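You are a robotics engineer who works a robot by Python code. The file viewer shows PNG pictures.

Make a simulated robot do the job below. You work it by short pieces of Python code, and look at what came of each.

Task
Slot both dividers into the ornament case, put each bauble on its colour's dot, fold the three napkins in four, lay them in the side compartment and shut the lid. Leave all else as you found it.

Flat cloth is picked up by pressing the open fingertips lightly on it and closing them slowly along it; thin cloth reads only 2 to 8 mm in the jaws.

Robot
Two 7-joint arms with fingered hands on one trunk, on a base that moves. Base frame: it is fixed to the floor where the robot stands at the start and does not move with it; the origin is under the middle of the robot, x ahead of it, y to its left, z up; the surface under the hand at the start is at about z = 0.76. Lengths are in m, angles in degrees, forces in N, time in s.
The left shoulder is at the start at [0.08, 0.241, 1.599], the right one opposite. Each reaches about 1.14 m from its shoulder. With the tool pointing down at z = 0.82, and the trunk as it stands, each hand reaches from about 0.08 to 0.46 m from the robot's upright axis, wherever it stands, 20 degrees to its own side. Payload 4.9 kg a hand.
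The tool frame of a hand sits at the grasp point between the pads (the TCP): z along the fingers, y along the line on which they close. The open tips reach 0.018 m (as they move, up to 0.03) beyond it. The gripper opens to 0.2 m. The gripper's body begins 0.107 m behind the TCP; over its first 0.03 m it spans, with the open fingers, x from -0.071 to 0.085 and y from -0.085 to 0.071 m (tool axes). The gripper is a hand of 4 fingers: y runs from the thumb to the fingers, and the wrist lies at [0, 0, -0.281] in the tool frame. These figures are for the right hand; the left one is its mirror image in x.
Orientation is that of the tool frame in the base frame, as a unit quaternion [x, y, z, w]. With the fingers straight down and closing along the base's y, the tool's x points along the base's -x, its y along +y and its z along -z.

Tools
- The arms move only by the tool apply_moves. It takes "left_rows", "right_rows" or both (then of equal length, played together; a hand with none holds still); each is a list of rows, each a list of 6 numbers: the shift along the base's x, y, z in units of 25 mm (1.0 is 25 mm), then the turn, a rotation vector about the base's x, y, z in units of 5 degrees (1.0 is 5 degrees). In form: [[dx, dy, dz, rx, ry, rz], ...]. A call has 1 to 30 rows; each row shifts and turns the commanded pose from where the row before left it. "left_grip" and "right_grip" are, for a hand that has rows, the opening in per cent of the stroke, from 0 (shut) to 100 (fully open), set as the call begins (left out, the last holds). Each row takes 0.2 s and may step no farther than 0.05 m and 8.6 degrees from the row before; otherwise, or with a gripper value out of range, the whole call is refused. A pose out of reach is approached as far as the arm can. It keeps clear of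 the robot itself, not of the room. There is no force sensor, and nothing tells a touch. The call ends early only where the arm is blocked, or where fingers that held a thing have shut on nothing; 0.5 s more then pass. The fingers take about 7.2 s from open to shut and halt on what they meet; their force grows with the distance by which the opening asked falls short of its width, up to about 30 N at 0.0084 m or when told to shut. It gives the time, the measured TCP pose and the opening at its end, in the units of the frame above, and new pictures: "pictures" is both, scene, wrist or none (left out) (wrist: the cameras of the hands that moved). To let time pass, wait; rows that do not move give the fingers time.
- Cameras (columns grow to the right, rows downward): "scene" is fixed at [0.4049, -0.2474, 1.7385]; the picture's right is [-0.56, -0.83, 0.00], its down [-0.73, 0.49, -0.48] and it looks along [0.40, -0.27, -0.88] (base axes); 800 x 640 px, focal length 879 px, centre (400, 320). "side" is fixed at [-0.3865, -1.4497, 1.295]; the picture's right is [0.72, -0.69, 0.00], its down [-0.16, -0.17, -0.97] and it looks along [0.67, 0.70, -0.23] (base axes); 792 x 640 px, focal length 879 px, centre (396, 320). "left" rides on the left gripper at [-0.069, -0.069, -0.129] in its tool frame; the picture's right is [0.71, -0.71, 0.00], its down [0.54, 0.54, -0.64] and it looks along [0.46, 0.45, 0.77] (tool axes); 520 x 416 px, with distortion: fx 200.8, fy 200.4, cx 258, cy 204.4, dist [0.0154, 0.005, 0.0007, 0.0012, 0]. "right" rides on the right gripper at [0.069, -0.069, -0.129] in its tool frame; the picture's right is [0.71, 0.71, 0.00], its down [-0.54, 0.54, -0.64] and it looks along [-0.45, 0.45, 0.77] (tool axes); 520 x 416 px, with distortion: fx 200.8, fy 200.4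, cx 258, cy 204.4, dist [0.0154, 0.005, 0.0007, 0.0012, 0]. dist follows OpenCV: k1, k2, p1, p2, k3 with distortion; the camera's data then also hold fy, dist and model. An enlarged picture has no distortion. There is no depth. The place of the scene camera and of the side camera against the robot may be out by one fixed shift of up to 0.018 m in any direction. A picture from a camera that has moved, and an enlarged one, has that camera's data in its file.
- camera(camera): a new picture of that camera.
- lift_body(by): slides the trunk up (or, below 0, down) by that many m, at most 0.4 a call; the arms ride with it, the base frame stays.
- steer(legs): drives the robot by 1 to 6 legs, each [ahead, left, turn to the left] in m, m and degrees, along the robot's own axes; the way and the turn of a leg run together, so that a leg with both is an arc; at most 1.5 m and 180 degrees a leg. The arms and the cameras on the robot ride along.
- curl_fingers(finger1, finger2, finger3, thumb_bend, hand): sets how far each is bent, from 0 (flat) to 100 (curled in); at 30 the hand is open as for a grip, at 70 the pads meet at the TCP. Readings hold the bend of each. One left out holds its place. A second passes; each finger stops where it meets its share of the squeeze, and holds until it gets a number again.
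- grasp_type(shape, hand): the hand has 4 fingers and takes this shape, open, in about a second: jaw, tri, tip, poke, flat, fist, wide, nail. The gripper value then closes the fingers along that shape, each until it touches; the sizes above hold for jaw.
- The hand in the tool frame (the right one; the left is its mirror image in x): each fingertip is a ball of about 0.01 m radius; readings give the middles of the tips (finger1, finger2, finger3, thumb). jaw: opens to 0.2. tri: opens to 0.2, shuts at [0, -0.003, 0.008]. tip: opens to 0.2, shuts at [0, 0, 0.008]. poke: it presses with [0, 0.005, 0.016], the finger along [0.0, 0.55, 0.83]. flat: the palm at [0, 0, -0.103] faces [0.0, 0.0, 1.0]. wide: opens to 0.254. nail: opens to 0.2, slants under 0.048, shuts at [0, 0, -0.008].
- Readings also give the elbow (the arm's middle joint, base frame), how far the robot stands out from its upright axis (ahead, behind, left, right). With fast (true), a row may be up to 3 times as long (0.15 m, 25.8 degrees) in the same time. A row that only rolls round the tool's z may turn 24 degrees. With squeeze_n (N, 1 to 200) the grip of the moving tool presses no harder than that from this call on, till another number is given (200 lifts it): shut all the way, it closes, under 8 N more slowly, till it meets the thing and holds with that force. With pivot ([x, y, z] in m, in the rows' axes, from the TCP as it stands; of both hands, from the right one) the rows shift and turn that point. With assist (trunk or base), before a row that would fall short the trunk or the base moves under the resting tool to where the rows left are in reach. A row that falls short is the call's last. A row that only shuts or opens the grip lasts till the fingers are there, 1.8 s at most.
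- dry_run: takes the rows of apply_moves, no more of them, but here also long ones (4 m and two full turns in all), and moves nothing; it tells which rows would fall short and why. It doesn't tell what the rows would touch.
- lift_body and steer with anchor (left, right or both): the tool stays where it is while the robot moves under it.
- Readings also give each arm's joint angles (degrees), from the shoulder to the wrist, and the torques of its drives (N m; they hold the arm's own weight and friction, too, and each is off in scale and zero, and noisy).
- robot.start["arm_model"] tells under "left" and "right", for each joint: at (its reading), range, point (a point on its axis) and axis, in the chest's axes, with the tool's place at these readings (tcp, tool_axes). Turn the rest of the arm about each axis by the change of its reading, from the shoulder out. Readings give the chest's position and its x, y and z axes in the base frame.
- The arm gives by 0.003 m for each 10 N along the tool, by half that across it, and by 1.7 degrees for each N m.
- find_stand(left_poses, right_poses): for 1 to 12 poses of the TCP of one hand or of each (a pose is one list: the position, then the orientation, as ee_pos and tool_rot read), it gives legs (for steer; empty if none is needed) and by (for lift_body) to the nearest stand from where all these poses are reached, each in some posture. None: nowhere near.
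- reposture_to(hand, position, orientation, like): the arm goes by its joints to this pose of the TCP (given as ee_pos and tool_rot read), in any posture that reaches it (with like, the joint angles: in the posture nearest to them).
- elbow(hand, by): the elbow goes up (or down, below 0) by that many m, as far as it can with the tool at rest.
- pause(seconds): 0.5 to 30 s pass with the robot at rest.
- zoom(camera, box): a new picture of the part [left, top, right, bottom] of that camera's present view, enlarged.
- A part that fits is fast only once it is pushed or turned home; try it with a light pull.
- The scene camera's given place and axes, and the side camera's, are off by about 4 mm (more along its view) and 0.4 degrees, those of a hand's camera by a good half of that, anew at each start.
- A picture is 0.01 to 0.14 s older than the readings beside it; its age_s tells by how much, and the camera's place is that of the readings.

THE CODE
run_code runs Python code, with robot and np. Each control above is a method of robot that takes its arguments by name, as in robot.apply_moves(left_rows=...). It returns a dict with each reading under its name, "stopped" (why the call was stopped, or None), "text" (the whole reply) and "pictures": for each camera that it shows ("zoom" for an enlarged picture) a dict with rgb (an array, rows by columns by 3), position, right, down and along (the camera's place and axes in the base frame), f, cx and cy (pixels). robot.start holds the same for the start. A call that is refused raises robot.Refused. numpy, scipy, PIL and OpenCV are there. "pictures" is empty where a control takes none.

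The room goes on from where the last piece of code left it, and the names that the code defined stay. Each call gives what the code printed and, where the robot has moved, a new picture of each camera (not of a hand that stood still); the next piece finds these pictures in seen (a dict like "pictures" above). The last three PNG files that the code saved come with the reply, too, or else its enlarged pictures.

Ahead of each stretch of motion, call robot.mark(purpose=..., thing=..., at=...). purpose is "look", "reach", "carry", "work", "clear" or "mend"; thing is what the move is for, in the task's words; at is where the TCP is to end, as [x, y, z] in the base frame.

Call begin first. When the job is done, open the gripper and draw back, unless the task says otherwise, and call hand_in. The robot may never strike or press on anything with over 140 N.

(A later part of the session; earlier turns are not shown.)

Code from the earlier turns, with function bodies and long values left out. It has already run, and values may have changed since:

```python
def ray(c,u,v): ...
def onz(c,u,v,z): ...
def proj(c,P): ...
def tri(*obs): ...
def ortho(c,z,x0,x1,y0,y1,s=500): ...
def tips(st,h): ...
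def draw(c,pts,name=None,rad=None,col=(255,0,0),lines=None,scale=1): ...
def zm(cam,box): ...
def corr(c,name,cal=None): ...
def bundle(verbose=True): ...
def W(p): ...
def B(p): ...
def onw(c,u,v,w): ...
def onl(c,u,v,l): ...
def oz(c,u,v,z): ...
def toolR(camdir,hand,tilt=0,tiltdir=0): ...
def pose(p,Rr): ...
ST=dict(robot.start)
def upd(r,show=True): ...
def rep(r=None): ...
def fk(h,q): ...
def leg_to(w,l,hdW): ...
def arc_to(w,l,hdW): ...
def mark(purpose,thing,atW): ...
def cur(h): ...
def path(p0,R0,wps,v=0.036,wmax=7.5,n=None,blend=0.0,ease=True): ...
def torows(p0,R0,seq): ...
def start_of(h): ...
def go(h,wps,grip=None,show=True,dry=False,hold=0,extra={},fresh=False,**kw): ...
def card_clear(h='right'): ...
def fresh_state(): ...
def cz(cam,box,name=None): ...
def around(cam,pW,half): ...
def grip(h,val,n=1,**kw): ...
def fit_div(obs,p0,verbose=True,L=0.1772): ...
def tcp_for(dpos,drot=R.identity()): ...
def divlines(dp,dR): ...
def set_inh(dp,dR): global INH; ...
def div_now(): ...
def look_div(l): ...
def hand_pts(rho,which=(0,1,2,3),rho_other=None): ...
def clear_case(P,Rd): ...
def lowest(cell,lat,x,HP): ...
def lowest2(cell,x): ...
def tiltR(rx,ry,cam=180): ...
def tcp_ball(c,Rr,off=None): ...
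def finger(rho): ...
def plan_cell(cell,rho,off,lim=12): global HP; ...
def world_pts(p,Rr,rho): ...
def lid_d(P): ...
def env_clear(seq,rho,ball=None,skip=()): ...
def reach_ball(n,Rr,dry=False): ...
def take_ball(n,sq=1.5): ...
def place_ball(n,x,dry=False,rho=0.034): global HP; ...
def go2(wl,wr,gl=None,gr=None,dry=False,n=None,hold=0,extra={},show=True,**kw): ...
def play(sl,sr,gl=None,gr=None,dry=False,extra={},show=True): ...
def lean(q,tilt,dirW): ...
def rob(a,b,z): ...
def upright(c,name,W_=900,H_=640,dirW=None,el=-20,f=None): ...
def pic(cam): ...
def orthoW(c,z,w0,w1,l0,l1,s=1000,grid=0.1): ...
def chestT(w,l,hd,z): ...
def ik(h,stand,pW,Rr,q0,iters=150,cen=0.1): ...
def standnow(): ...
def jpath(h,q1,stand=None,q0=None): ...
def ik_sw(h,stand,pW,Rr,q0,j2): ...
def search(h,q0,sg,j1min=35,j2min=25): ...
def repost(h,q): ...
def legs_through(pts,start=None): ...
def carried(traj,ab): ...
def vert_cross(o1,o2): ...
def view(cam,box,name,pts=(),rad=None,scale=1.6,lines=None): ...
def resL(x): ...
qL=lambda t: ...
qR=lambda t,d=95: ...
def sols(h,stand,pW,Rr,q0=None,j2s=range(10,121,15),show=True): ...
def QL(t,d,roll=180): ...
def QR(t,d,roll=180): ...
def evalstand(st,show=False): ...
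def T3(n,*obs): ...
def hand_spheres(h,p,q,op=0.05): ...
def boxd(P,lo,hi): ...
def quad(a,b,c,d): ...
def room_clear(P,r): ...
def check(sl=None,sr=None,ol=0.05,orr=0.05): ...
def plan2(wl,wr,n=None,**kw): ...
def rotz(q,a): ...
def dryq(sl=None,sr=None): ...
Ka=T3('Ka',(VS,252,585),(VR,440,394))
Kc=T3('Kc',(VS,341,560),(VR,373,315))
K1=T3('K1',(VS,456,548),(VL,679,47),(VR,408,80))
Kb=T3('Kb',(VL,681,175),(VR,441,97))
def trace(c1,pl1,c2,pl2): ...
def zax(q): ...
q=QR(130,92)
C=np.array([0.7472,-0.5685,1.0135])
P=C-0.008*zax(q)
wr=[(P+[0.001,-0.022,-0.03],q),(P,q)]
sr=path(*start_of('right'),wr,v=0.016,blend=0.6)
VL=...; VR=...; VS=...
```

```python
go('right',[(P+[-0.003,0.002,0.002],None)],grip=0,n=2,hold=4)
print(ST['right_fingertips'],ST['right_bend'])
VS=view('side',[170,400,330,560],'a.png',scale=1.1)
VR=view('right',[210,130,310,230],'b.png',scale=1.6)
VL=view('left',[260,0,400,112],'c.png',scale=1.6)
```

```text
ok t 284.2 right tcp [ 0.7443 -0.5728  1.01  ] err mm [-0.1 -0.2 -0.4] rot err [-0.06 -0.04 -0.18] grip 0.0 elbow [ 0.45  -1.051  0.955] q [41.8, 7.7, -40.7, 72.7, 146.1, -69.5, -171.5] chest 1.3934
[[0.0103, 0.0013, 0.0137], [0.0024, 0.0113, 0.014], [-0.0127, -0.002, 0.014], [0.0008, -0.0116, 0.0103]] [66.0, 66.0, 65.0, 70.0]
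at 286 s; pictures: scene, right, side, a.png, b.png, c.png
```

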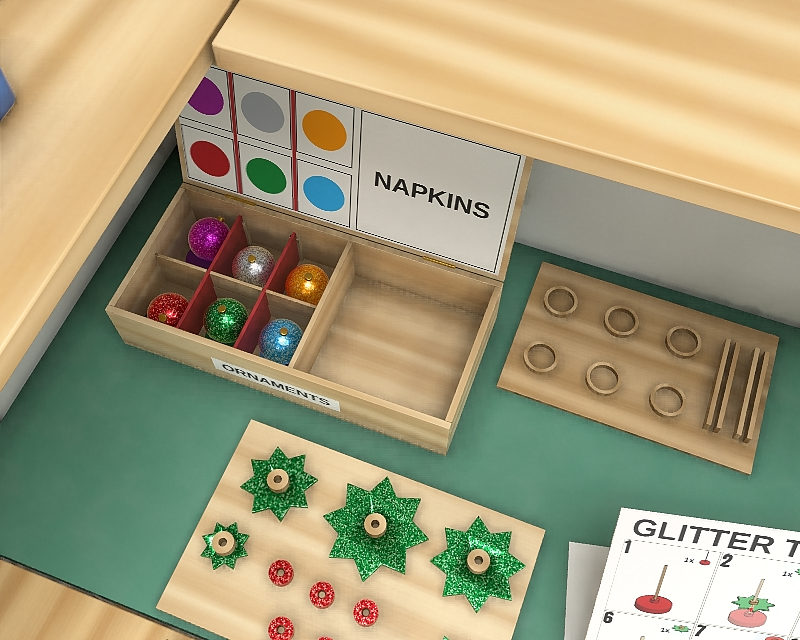

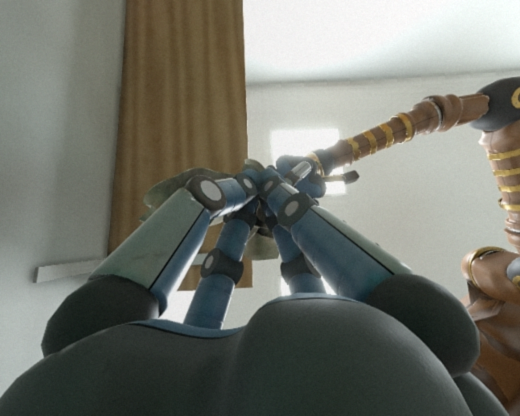

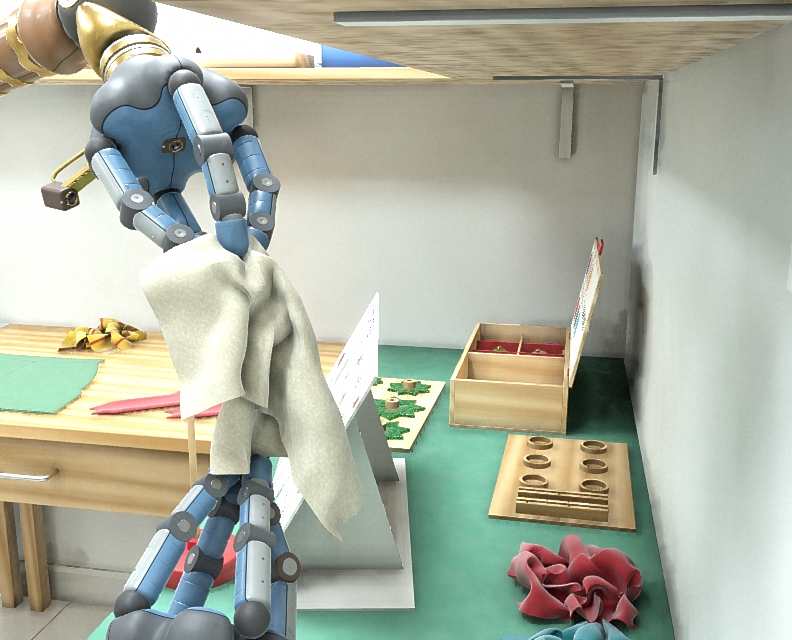

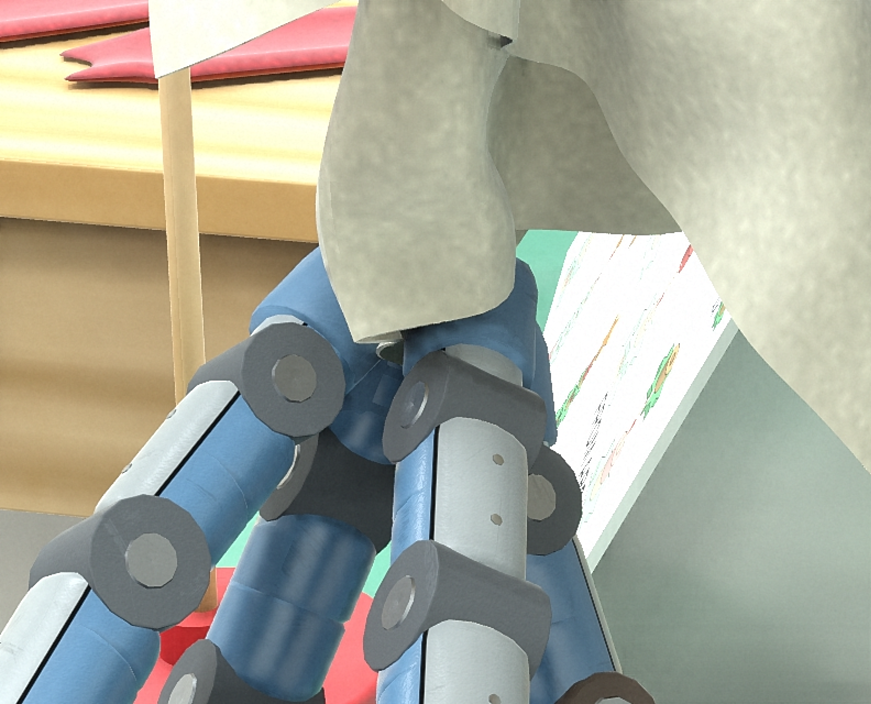

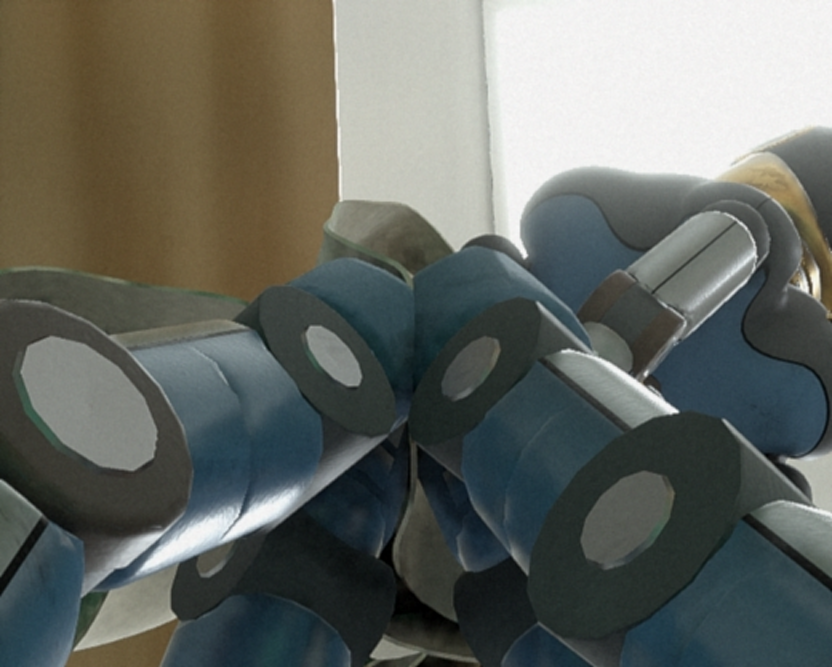

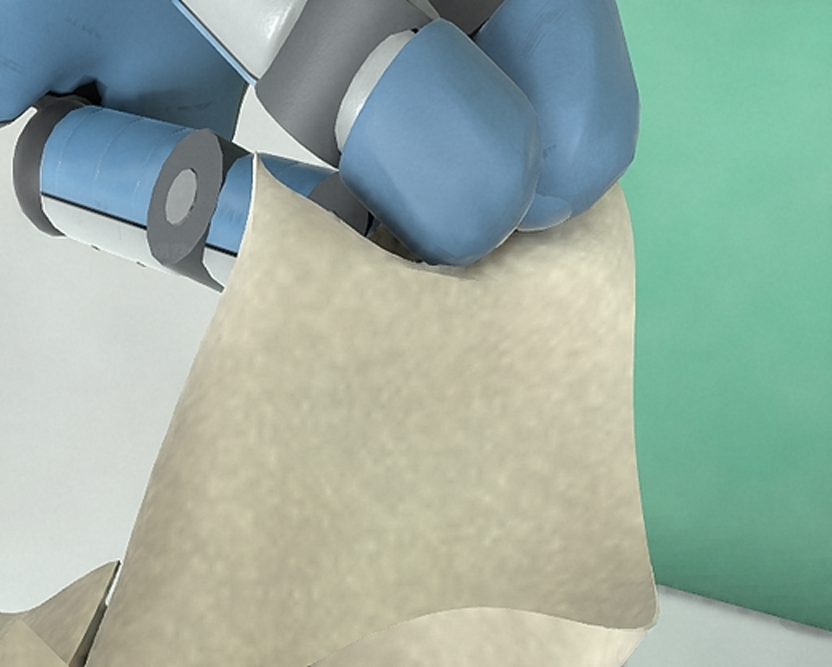

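```python
ql=cur('left')[1]
wl=[((0.69,-0.552,1.15),rotz(ql,20)),((0.665,-0.548,1.075),lean(rotz(ql,45),12,2))]
wr=[((0.785,-0.565,1.065),QR(112,92)),((0.795,-0.55,1.16),QR(90,92))]
sl,sr=plan2(wl,wr,v=0.024,blend=1.0)
print([round(np.linalg.norm(a[0]-b[0]),3) for a,b in zip(sl,sr)])
check(sl,sr,0,0)
if dryq(sl,sr):
    mark('carry','cream napkin',wr[-1][0])
    play(sl,sr)
    VS=view('side',[100,180,450,560],'a.png',scale=1.1)
    print(ST['right_fingertips'])
```

```text
[np.float64(0.167), np.float64(0.143), np.float64(0.128), np.float64(0.116), np.float64(0.11), np.float64(0.119), np.float64(0.141), np.float64(0.155)]
clear: {'Lshelf': (0.043, 0), 'Rtable': (0.063, 0), 'Rshelf': (0.075, 7), 'LR': (0.057, 4)}
8 every row is in reach
ok t 292.3 chest 1.3936
  left tcp [ 0.6658 -0.5491  1.0748] err mm [ 0.8 -1.1 -0.2] rot 0.3 grip 0.0005 elbow [ 0.049 -0.4    1.094] q [49.1, 48.4, -95.4, 126.0, 19.2, -55.5, 30.2]
  right tcp [ 0.7954 -0.5503  1.1597] err mm [ 0.4 -0.3 -0.3] rot 0.3 grip 0.0 elbow [ 0.524 -1.079  0.976] q [53.8, 17.5, -46.3, 110.8, 79.9, -56.1, -95.1]
[[0.0071, 0.0027, 0.012], [0.0005, 0.0131, 0.0134], [-0.0116, -0.0024, 0.0129], [0.0001, -0.0082, 0.0086]]
at 293 s; pictures: scene, right, left, side, a.png
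```

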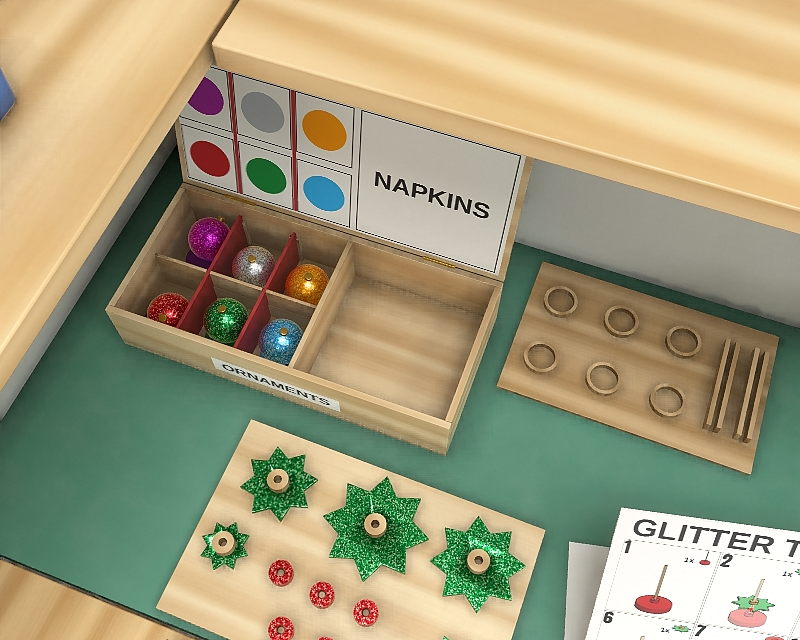

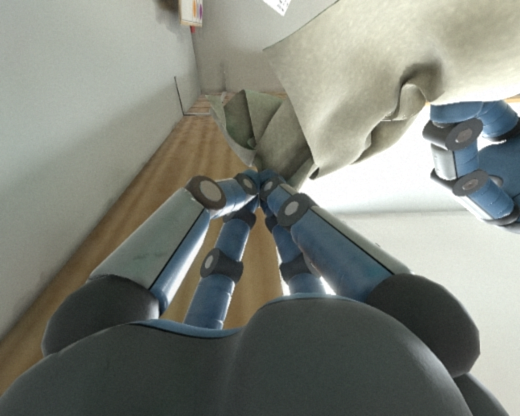

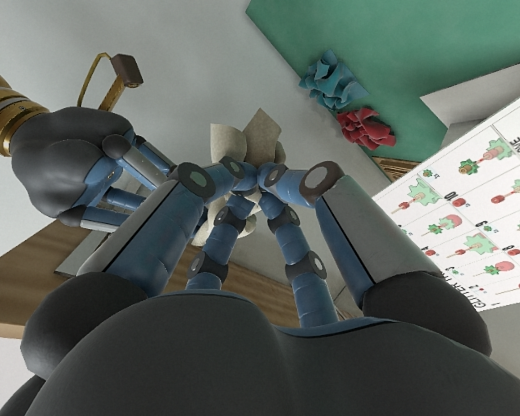

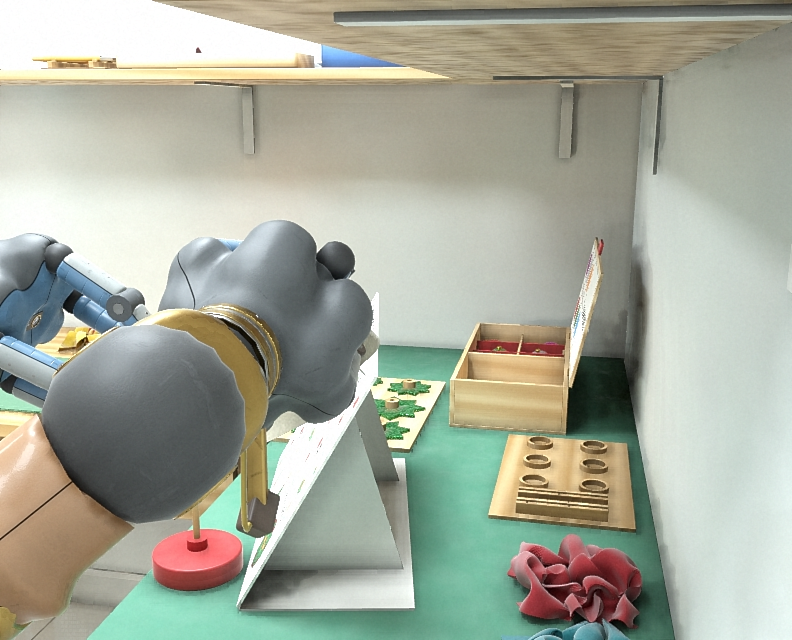

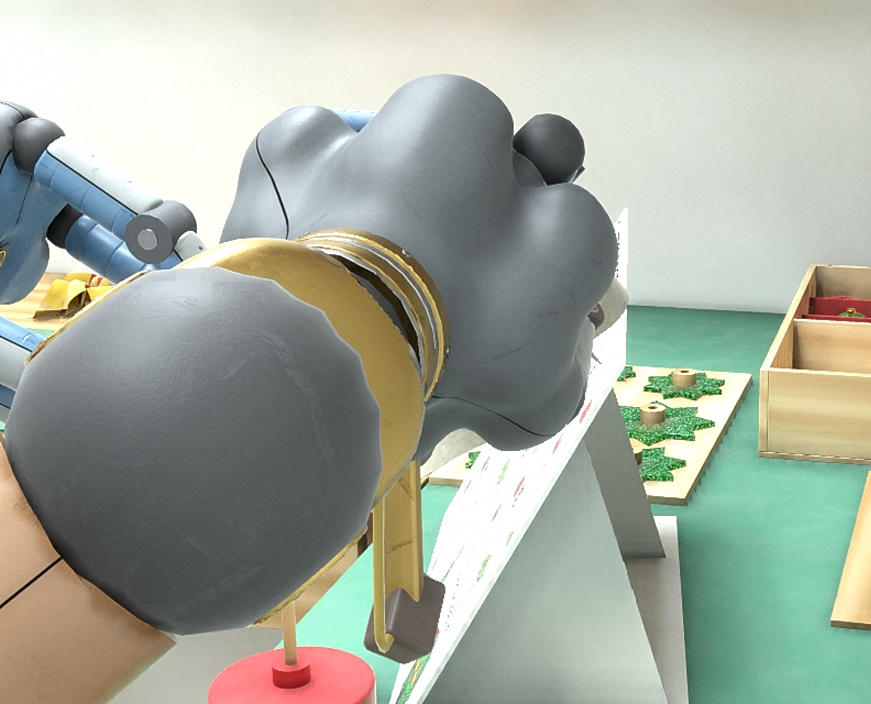

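```python
VR=view('right',[180,0,460,224],'a.png',scale=1.7)
VL=view('left',[150,90,350,260],'b.png',scale=1.7)
```

```text
at 294 s; pictures: a.png, b.png
```

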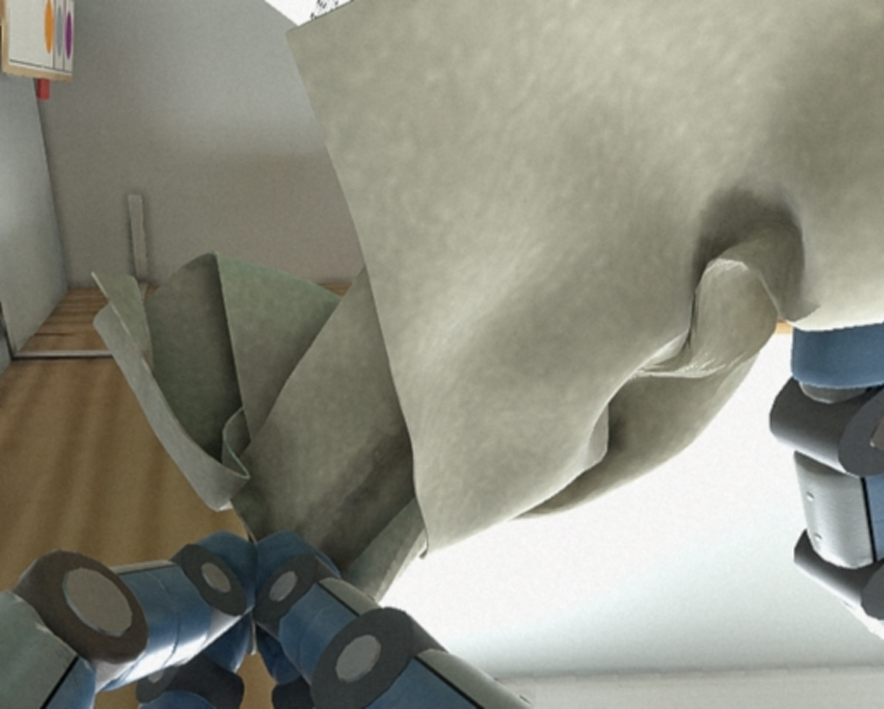

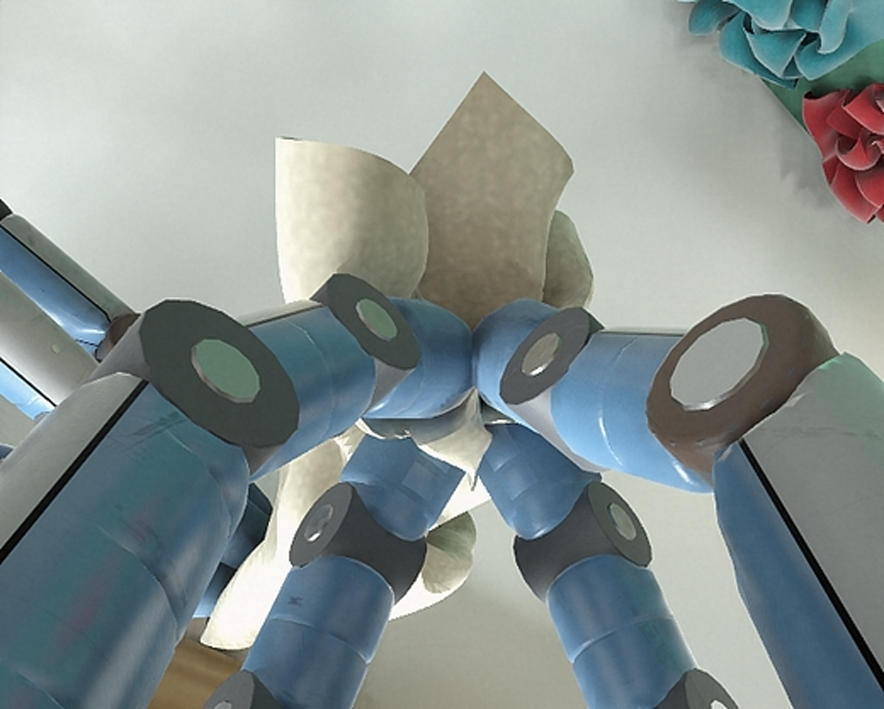

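```python
wl=[((0.655,-0.548,1.072),None),((0.62,-0.55,1.05),QL(70,5,200)),((0.60,-0.555,0.98),QL(80,8))]
wr=[((0.795,-0.55,1.165),None),((0.79,-0.535,1.205),QR(92,88))]
mark('clear','cream napkin',wl[-1][0])
grip('left',25,n=4)
sl,sr=plan2(wl,wr,v=0.025,blend=1.0)
check(sl,sr,0.05,0)
if dryq(sl,sr):
    play(sl,sr)
    VS=view('side',[100,330,480,640],'a.png',scale=1.1)
    UL=upright(pic('left'),'b.png',f=480,dirW=8,el=10,W_=800,H_=800)
    print(ST['right_fingertips'])
```

```text
None t 295.3 tcp [ 0.665  -0.549   1.0748] grip 0.0503 [60.0, 60.0, 60.0, 60.0] [[-0.0357, -0.0001, 0.0085], [0.0009, 0.0355, 0.0077], [0.0348, 0.0003, 0.008], [0.0001, -0.035, 0.0085]]
clear: {'Rshelf': (0.035, 7), 'LR': (0.072, 0)}
8 every row is in reach
ok t 297.8 chest 1.3936
  left tcp [ 0.6003 -0.5558  0.9802] err mm [ 0.3 -0.8  0.2] rot 0.2 grip 0.0503 elbow [-0.077 -0.491  1.03 ] q [76.0, 39.0, -127.6, 121.9, -30.5, -29.4, 16.6]
  right tcp [ 0.7902 -0.5347  1.205 ] err mm [0.2 0.3 0. ] rot 0.3 grip 0.0 elbow [ 0.532 -1.071  0.979] q [50.5, 18.7, -45.7, 115.2, 72.7, -51.0, -86.3]
[[0.0071, 0.0027, 0.012], [0.0005, 0.0131, 0.0134], [-0.0116, -0.0024, 0.0129], [0.0, -0.0066, 0.0096]]
at 299 s; pictures: scene, right, left, side, a.png, b.png
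```

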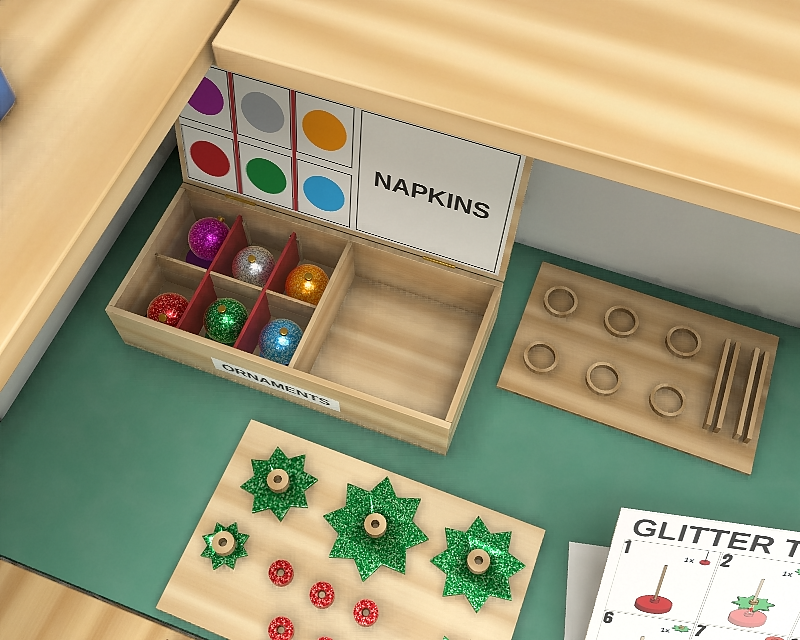

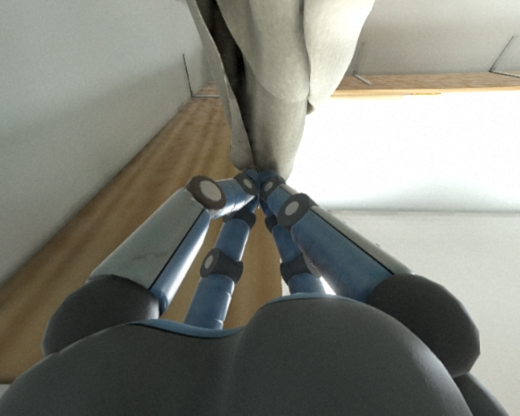

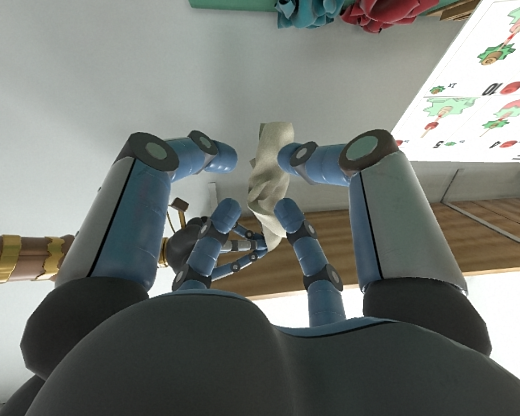

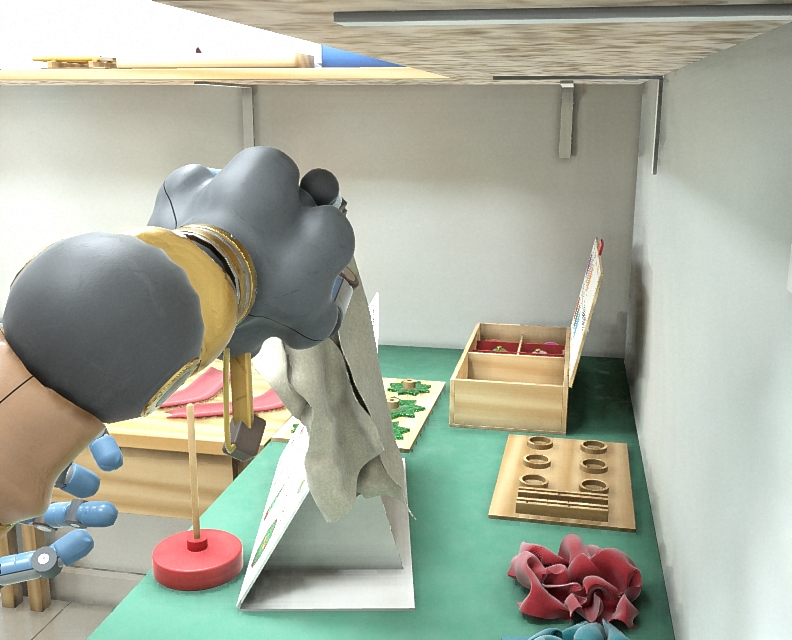

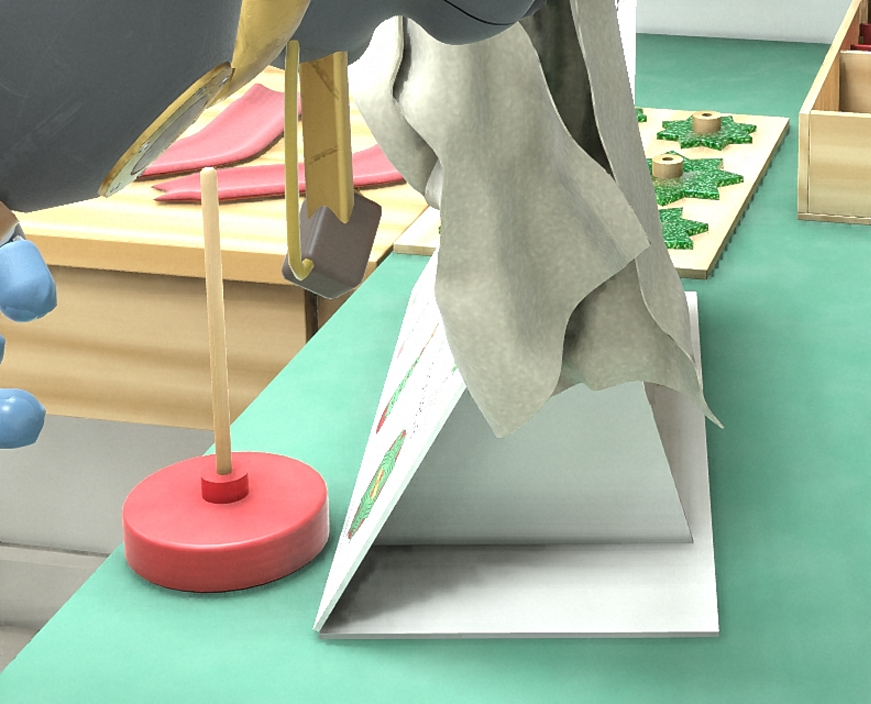

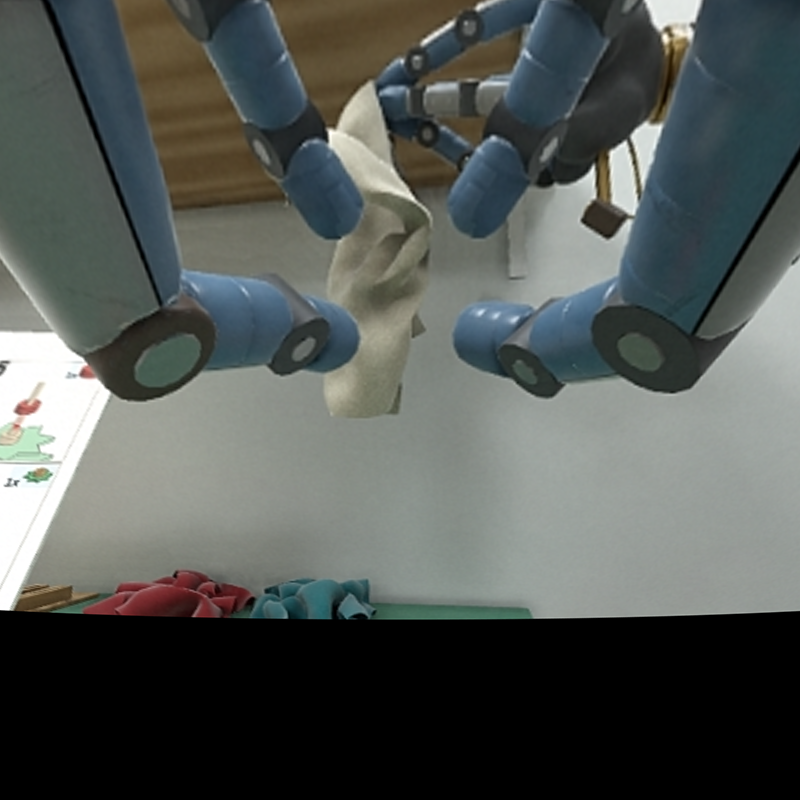

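```python
VS=view('side',[230,320,450,540],'a.png',scale=1.2)
VL=view('left',[200,110,340,260],'b.png',scale=1.8)
VR=view('right',[150,0,400,200],'c.png',scale=1.6)
```

```text
at 305 s; pictures: a.png, b.png, c.png
```

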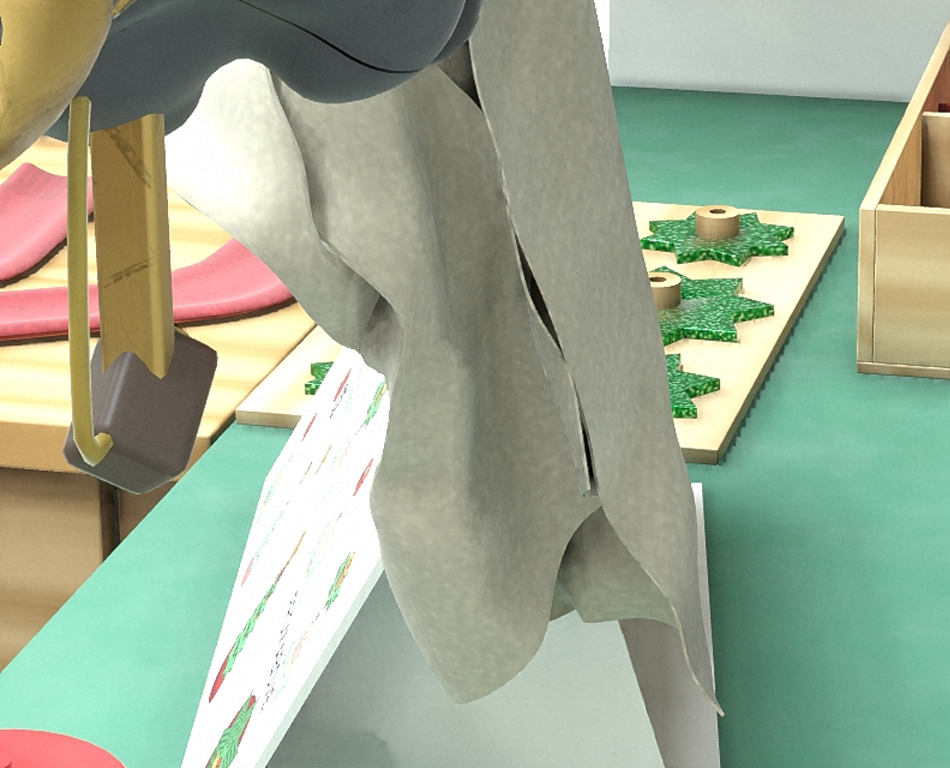

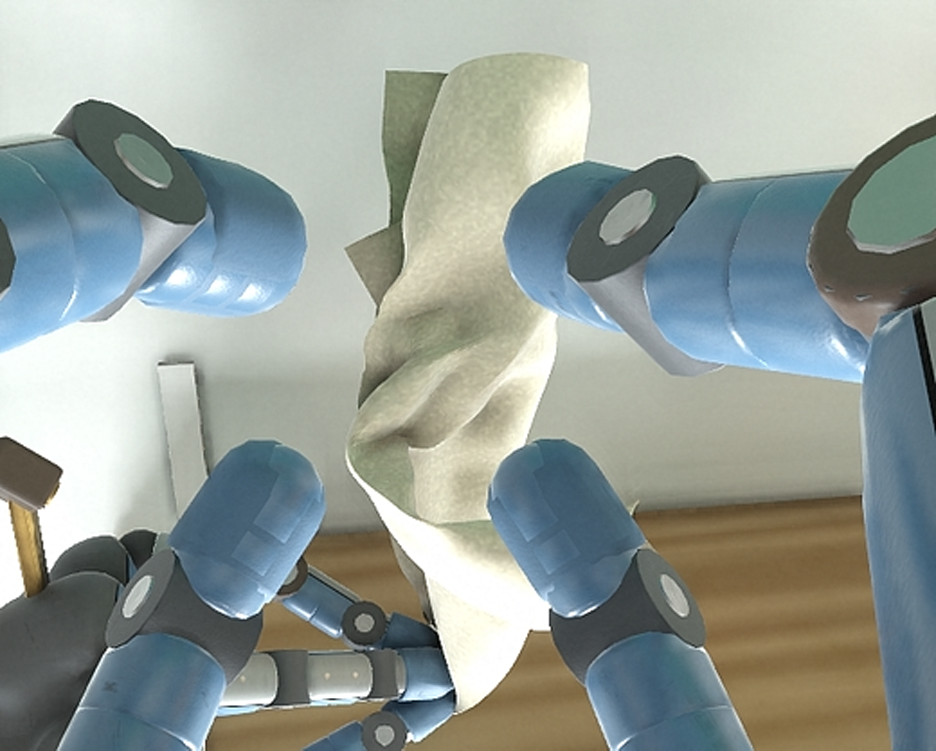

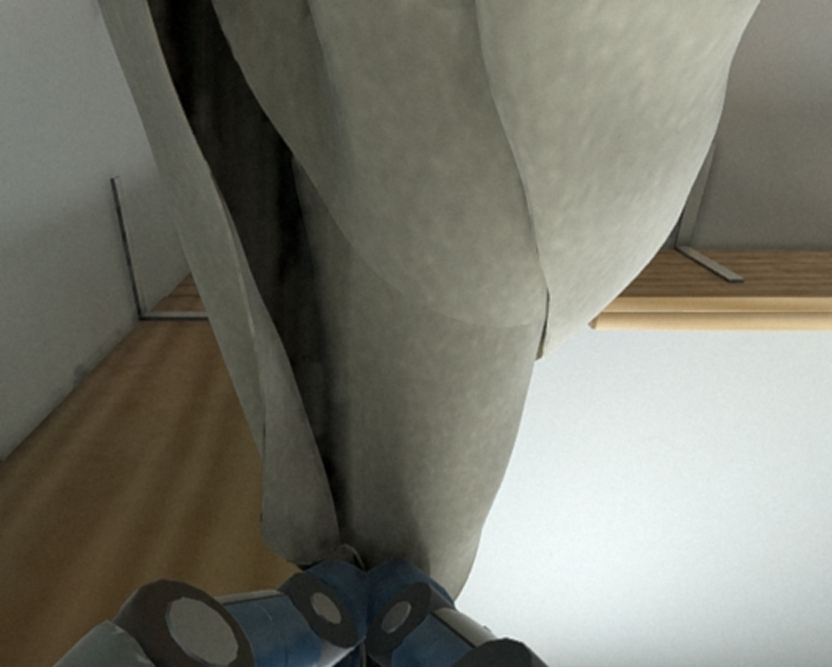

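```python
K3=T3('K3',(VS,722,714),(VL,386,71))
T3('low',(VS,460,703),(VL,520,53))
T3('tip',(VS,597,497),(VL,345,248))
T3('side',(VS,168,185),(VL,350,460))
VS=view('side',[230,320,450,540],'a.png',scale=1.2)
VL=view('left',[200,110,340,260],'b.png',scale=1.8)
rep()
```

```text
K3 [ 0.8646 -0.5294  0.9722] [1. 1.] d from L 0.266 R 0.244
low [ 0.7946 -0.4955  0.9543] [1.6 1.6] d from L 0.205 R 0.254
tip [ 0.8405 -0.5493  1.0316] [0.4 0.4] d from L 0.246 R 0.181
side [ 0.7528 -0.5544  1.0879] [9.6 9.6] d from L 0.187 R 0.124
t 297.8 base W [ 0.134 -0.964] hd 43.7 chest z 1.3936
left tcp [ 0.6003 -0.5558  0.9802] grip 0.0503 elbow [-0.077 -0.491  1.03 ] q [76.0, 39.0, -127.6, 121.9, -30.5, -29.4, 16.6]
right tcp [ 0.7902 -0.5347  1.205 ] grip 0.0 elbow [ 0.532 -1.071  0.979] q [50.5, 18.7, -45.7, 115.2, 72.7, -51.0, -86.3]
at 308 s; pictures: a.png, b.png
```

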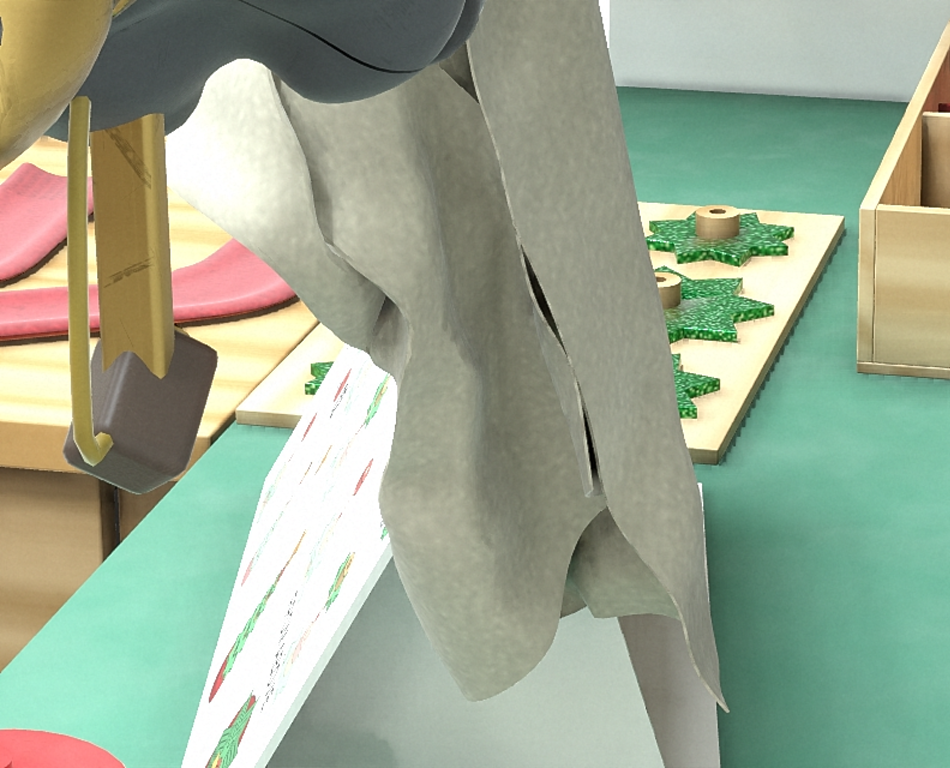

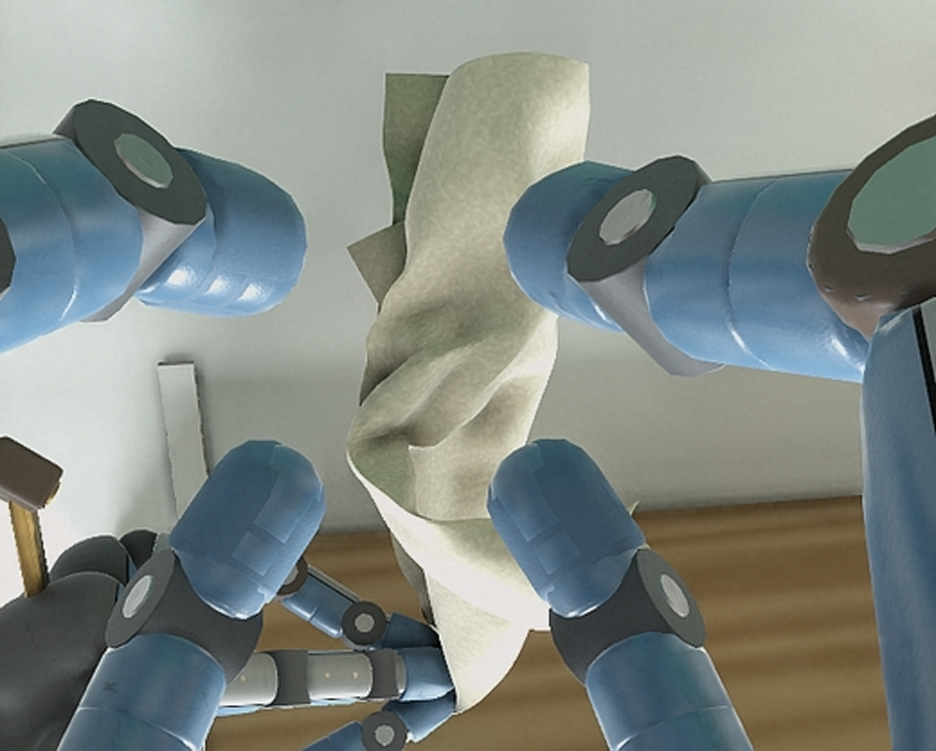

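```python
pr,qr=start_of('right')
wr=[((0.745,-0.505,1.21),rotz(qr,-50))]
wl=[((0.63,-0.60,0.97),QL(90,25)),((0.705,-0.625,0.96),QL(102,40))]
sl,sr=plan2(wl,wr,v=0.025,blend=1.0,wmax=5.5)
check(sl,sr,0.05,0)
if dryq(sl,sr):
    mark('reach','cream napkin',wl[-1][0])
    play(sl,sr)
    VS=view('side',[180,320,450,590],'a.png',scale=1.2)
    VL=view('left',[180,110,340,270],'b.png',scale=1.8)
```

```text
clear: {'Ltable': (0.066, 10), 'Rshelf': (0.034, 1), 'LR': (0.07, 8)}
11 every row is in reach
ok t 311.0 chest 1.3938
  left tcp [ 0.7055 -0.627   0.9595] err mm [ 0.5 -2.  -0.5] rot 0.4 grip 0.0503 elbow [ 0.083 -0.772  0.95 ] q [72.0, -4.9, -120.1, 86.7, -111.8, -46.1, 58.3]
  right tcp [ 0.7455 -0.5055  1.2103] err mm [ 0.5 -0.5  0.3] rot 0.3 grip 0.0 elbow [ 0.443 -1.007  0.959] q [17.5, 10.2, -45.2, 124.8, -42.9, -53.2, -8.5]
at 312 s; pictures: scene, right, left, side, a.png, b.png
```

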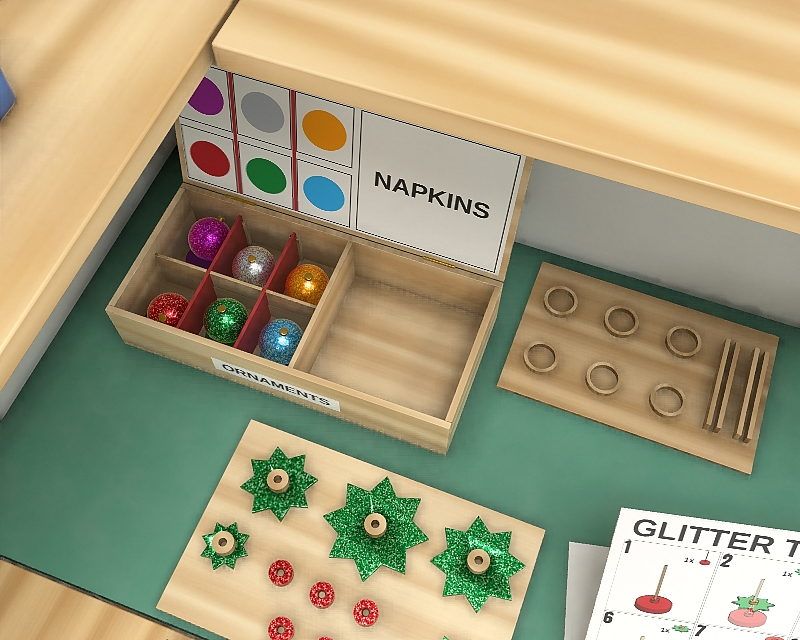

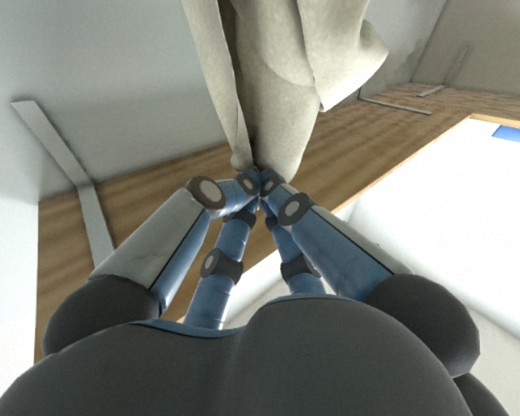

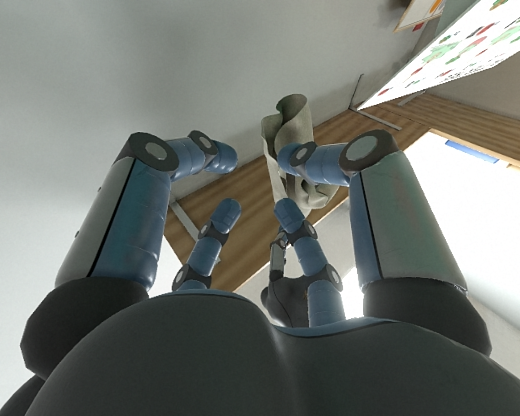

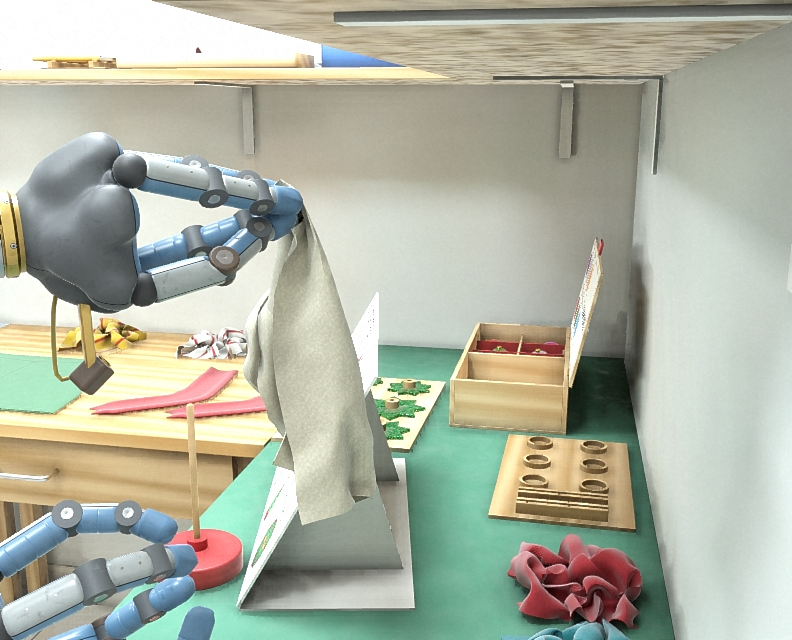

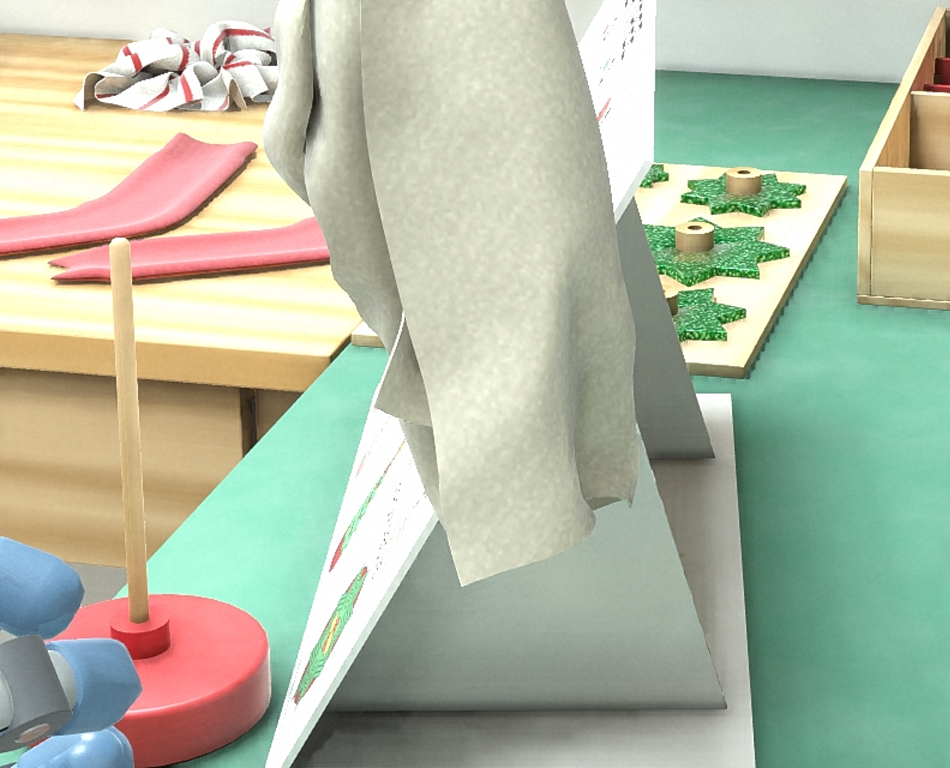

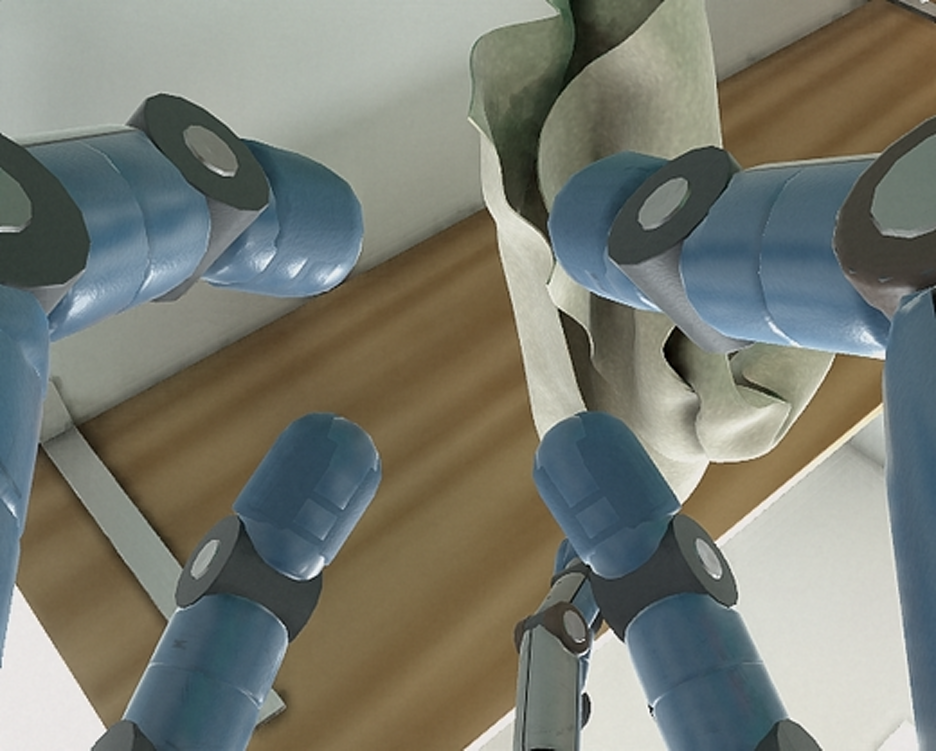

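```python
K3=T3('K3',(VS,462,586),(VL,469,120))
E1=trace(VS,[(510,570),(560,553),(592,530)],VL,[(469,120),(475,85),(473,48),(490,32),(540,20),(560,10)])
E2=trace(VS,[(452,555),(440,520),(437,470),(425,400),(405,315)],VL,[(469,120),(492,140),(503,190),(530,225),(553,255),(550,290),(570,370),(585,410)])
T3('tip',(VS,376,407),(VL,548,285))
VL2=view('left',[240,85,330,200],'b.png',scale=1.8,pts=[K3,*E1,*E2])
```

```text
K3 [ 0.7892 -0.5549  0.9793] [2.8 2.8] d from L 0.112 R 0.24
(510, 570) [ 0.7963 -0.5262  0.9685] 0.0
(560, 553) [ 0.8108 -0.5277  0.9763] 0.6
(592, 530) [ 0.8183 -0.5213  0.9813] 0.9
(452, 555) [ 0.7876 -0.5518  0.9843] 0.1
(440, 520) [ 0.7834 -0.5483  0.9925] 0.1
(437, 470) [ 0.7817 -0.5453  1.0057] 0.1
(425, 400) [ 0.7759 -0.5365  1.0219] 0.1
(405, 315) [ 0.77   -0.5339  1.0451] 0.1
tip [ 0.7634 -0.5458  1.024 ] [2.2 2.2] d from L 0.119 R 0.191
at 316 s; pictures: b.png
```

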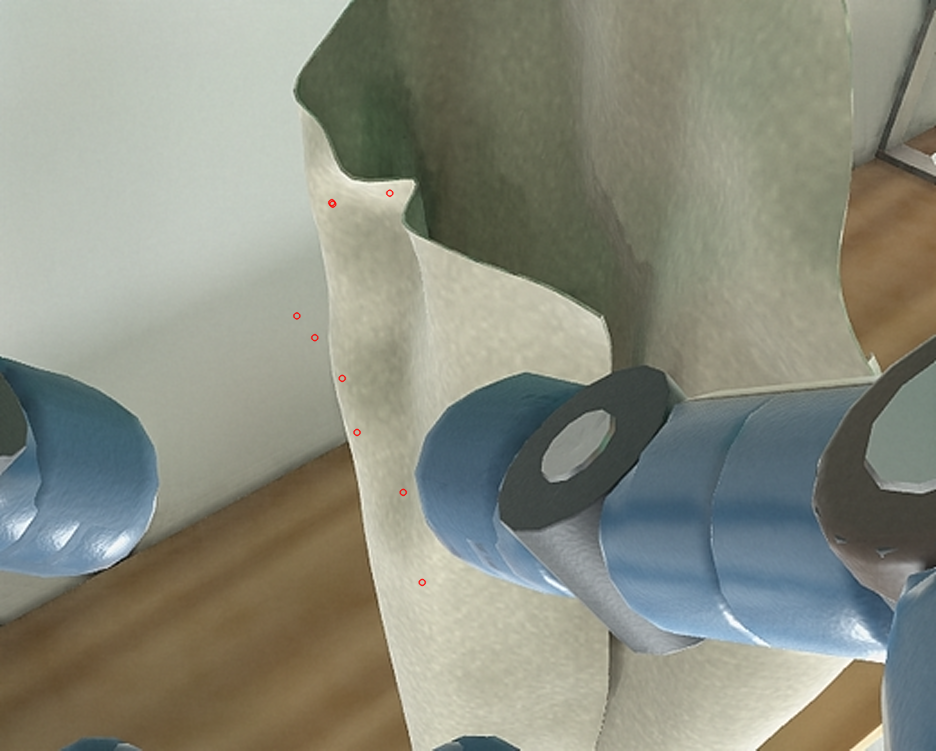

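```python
r=upd(robot.pause(seconds=1.0),False)
VS=view('side',[150,170,500,640],'a.png',scale=1.3)
VL=view('left',[170,0,390,270],'b.png',scale=1.8)
```

```text
at 323 s; pictures: scene, side, a.png, b.png
```

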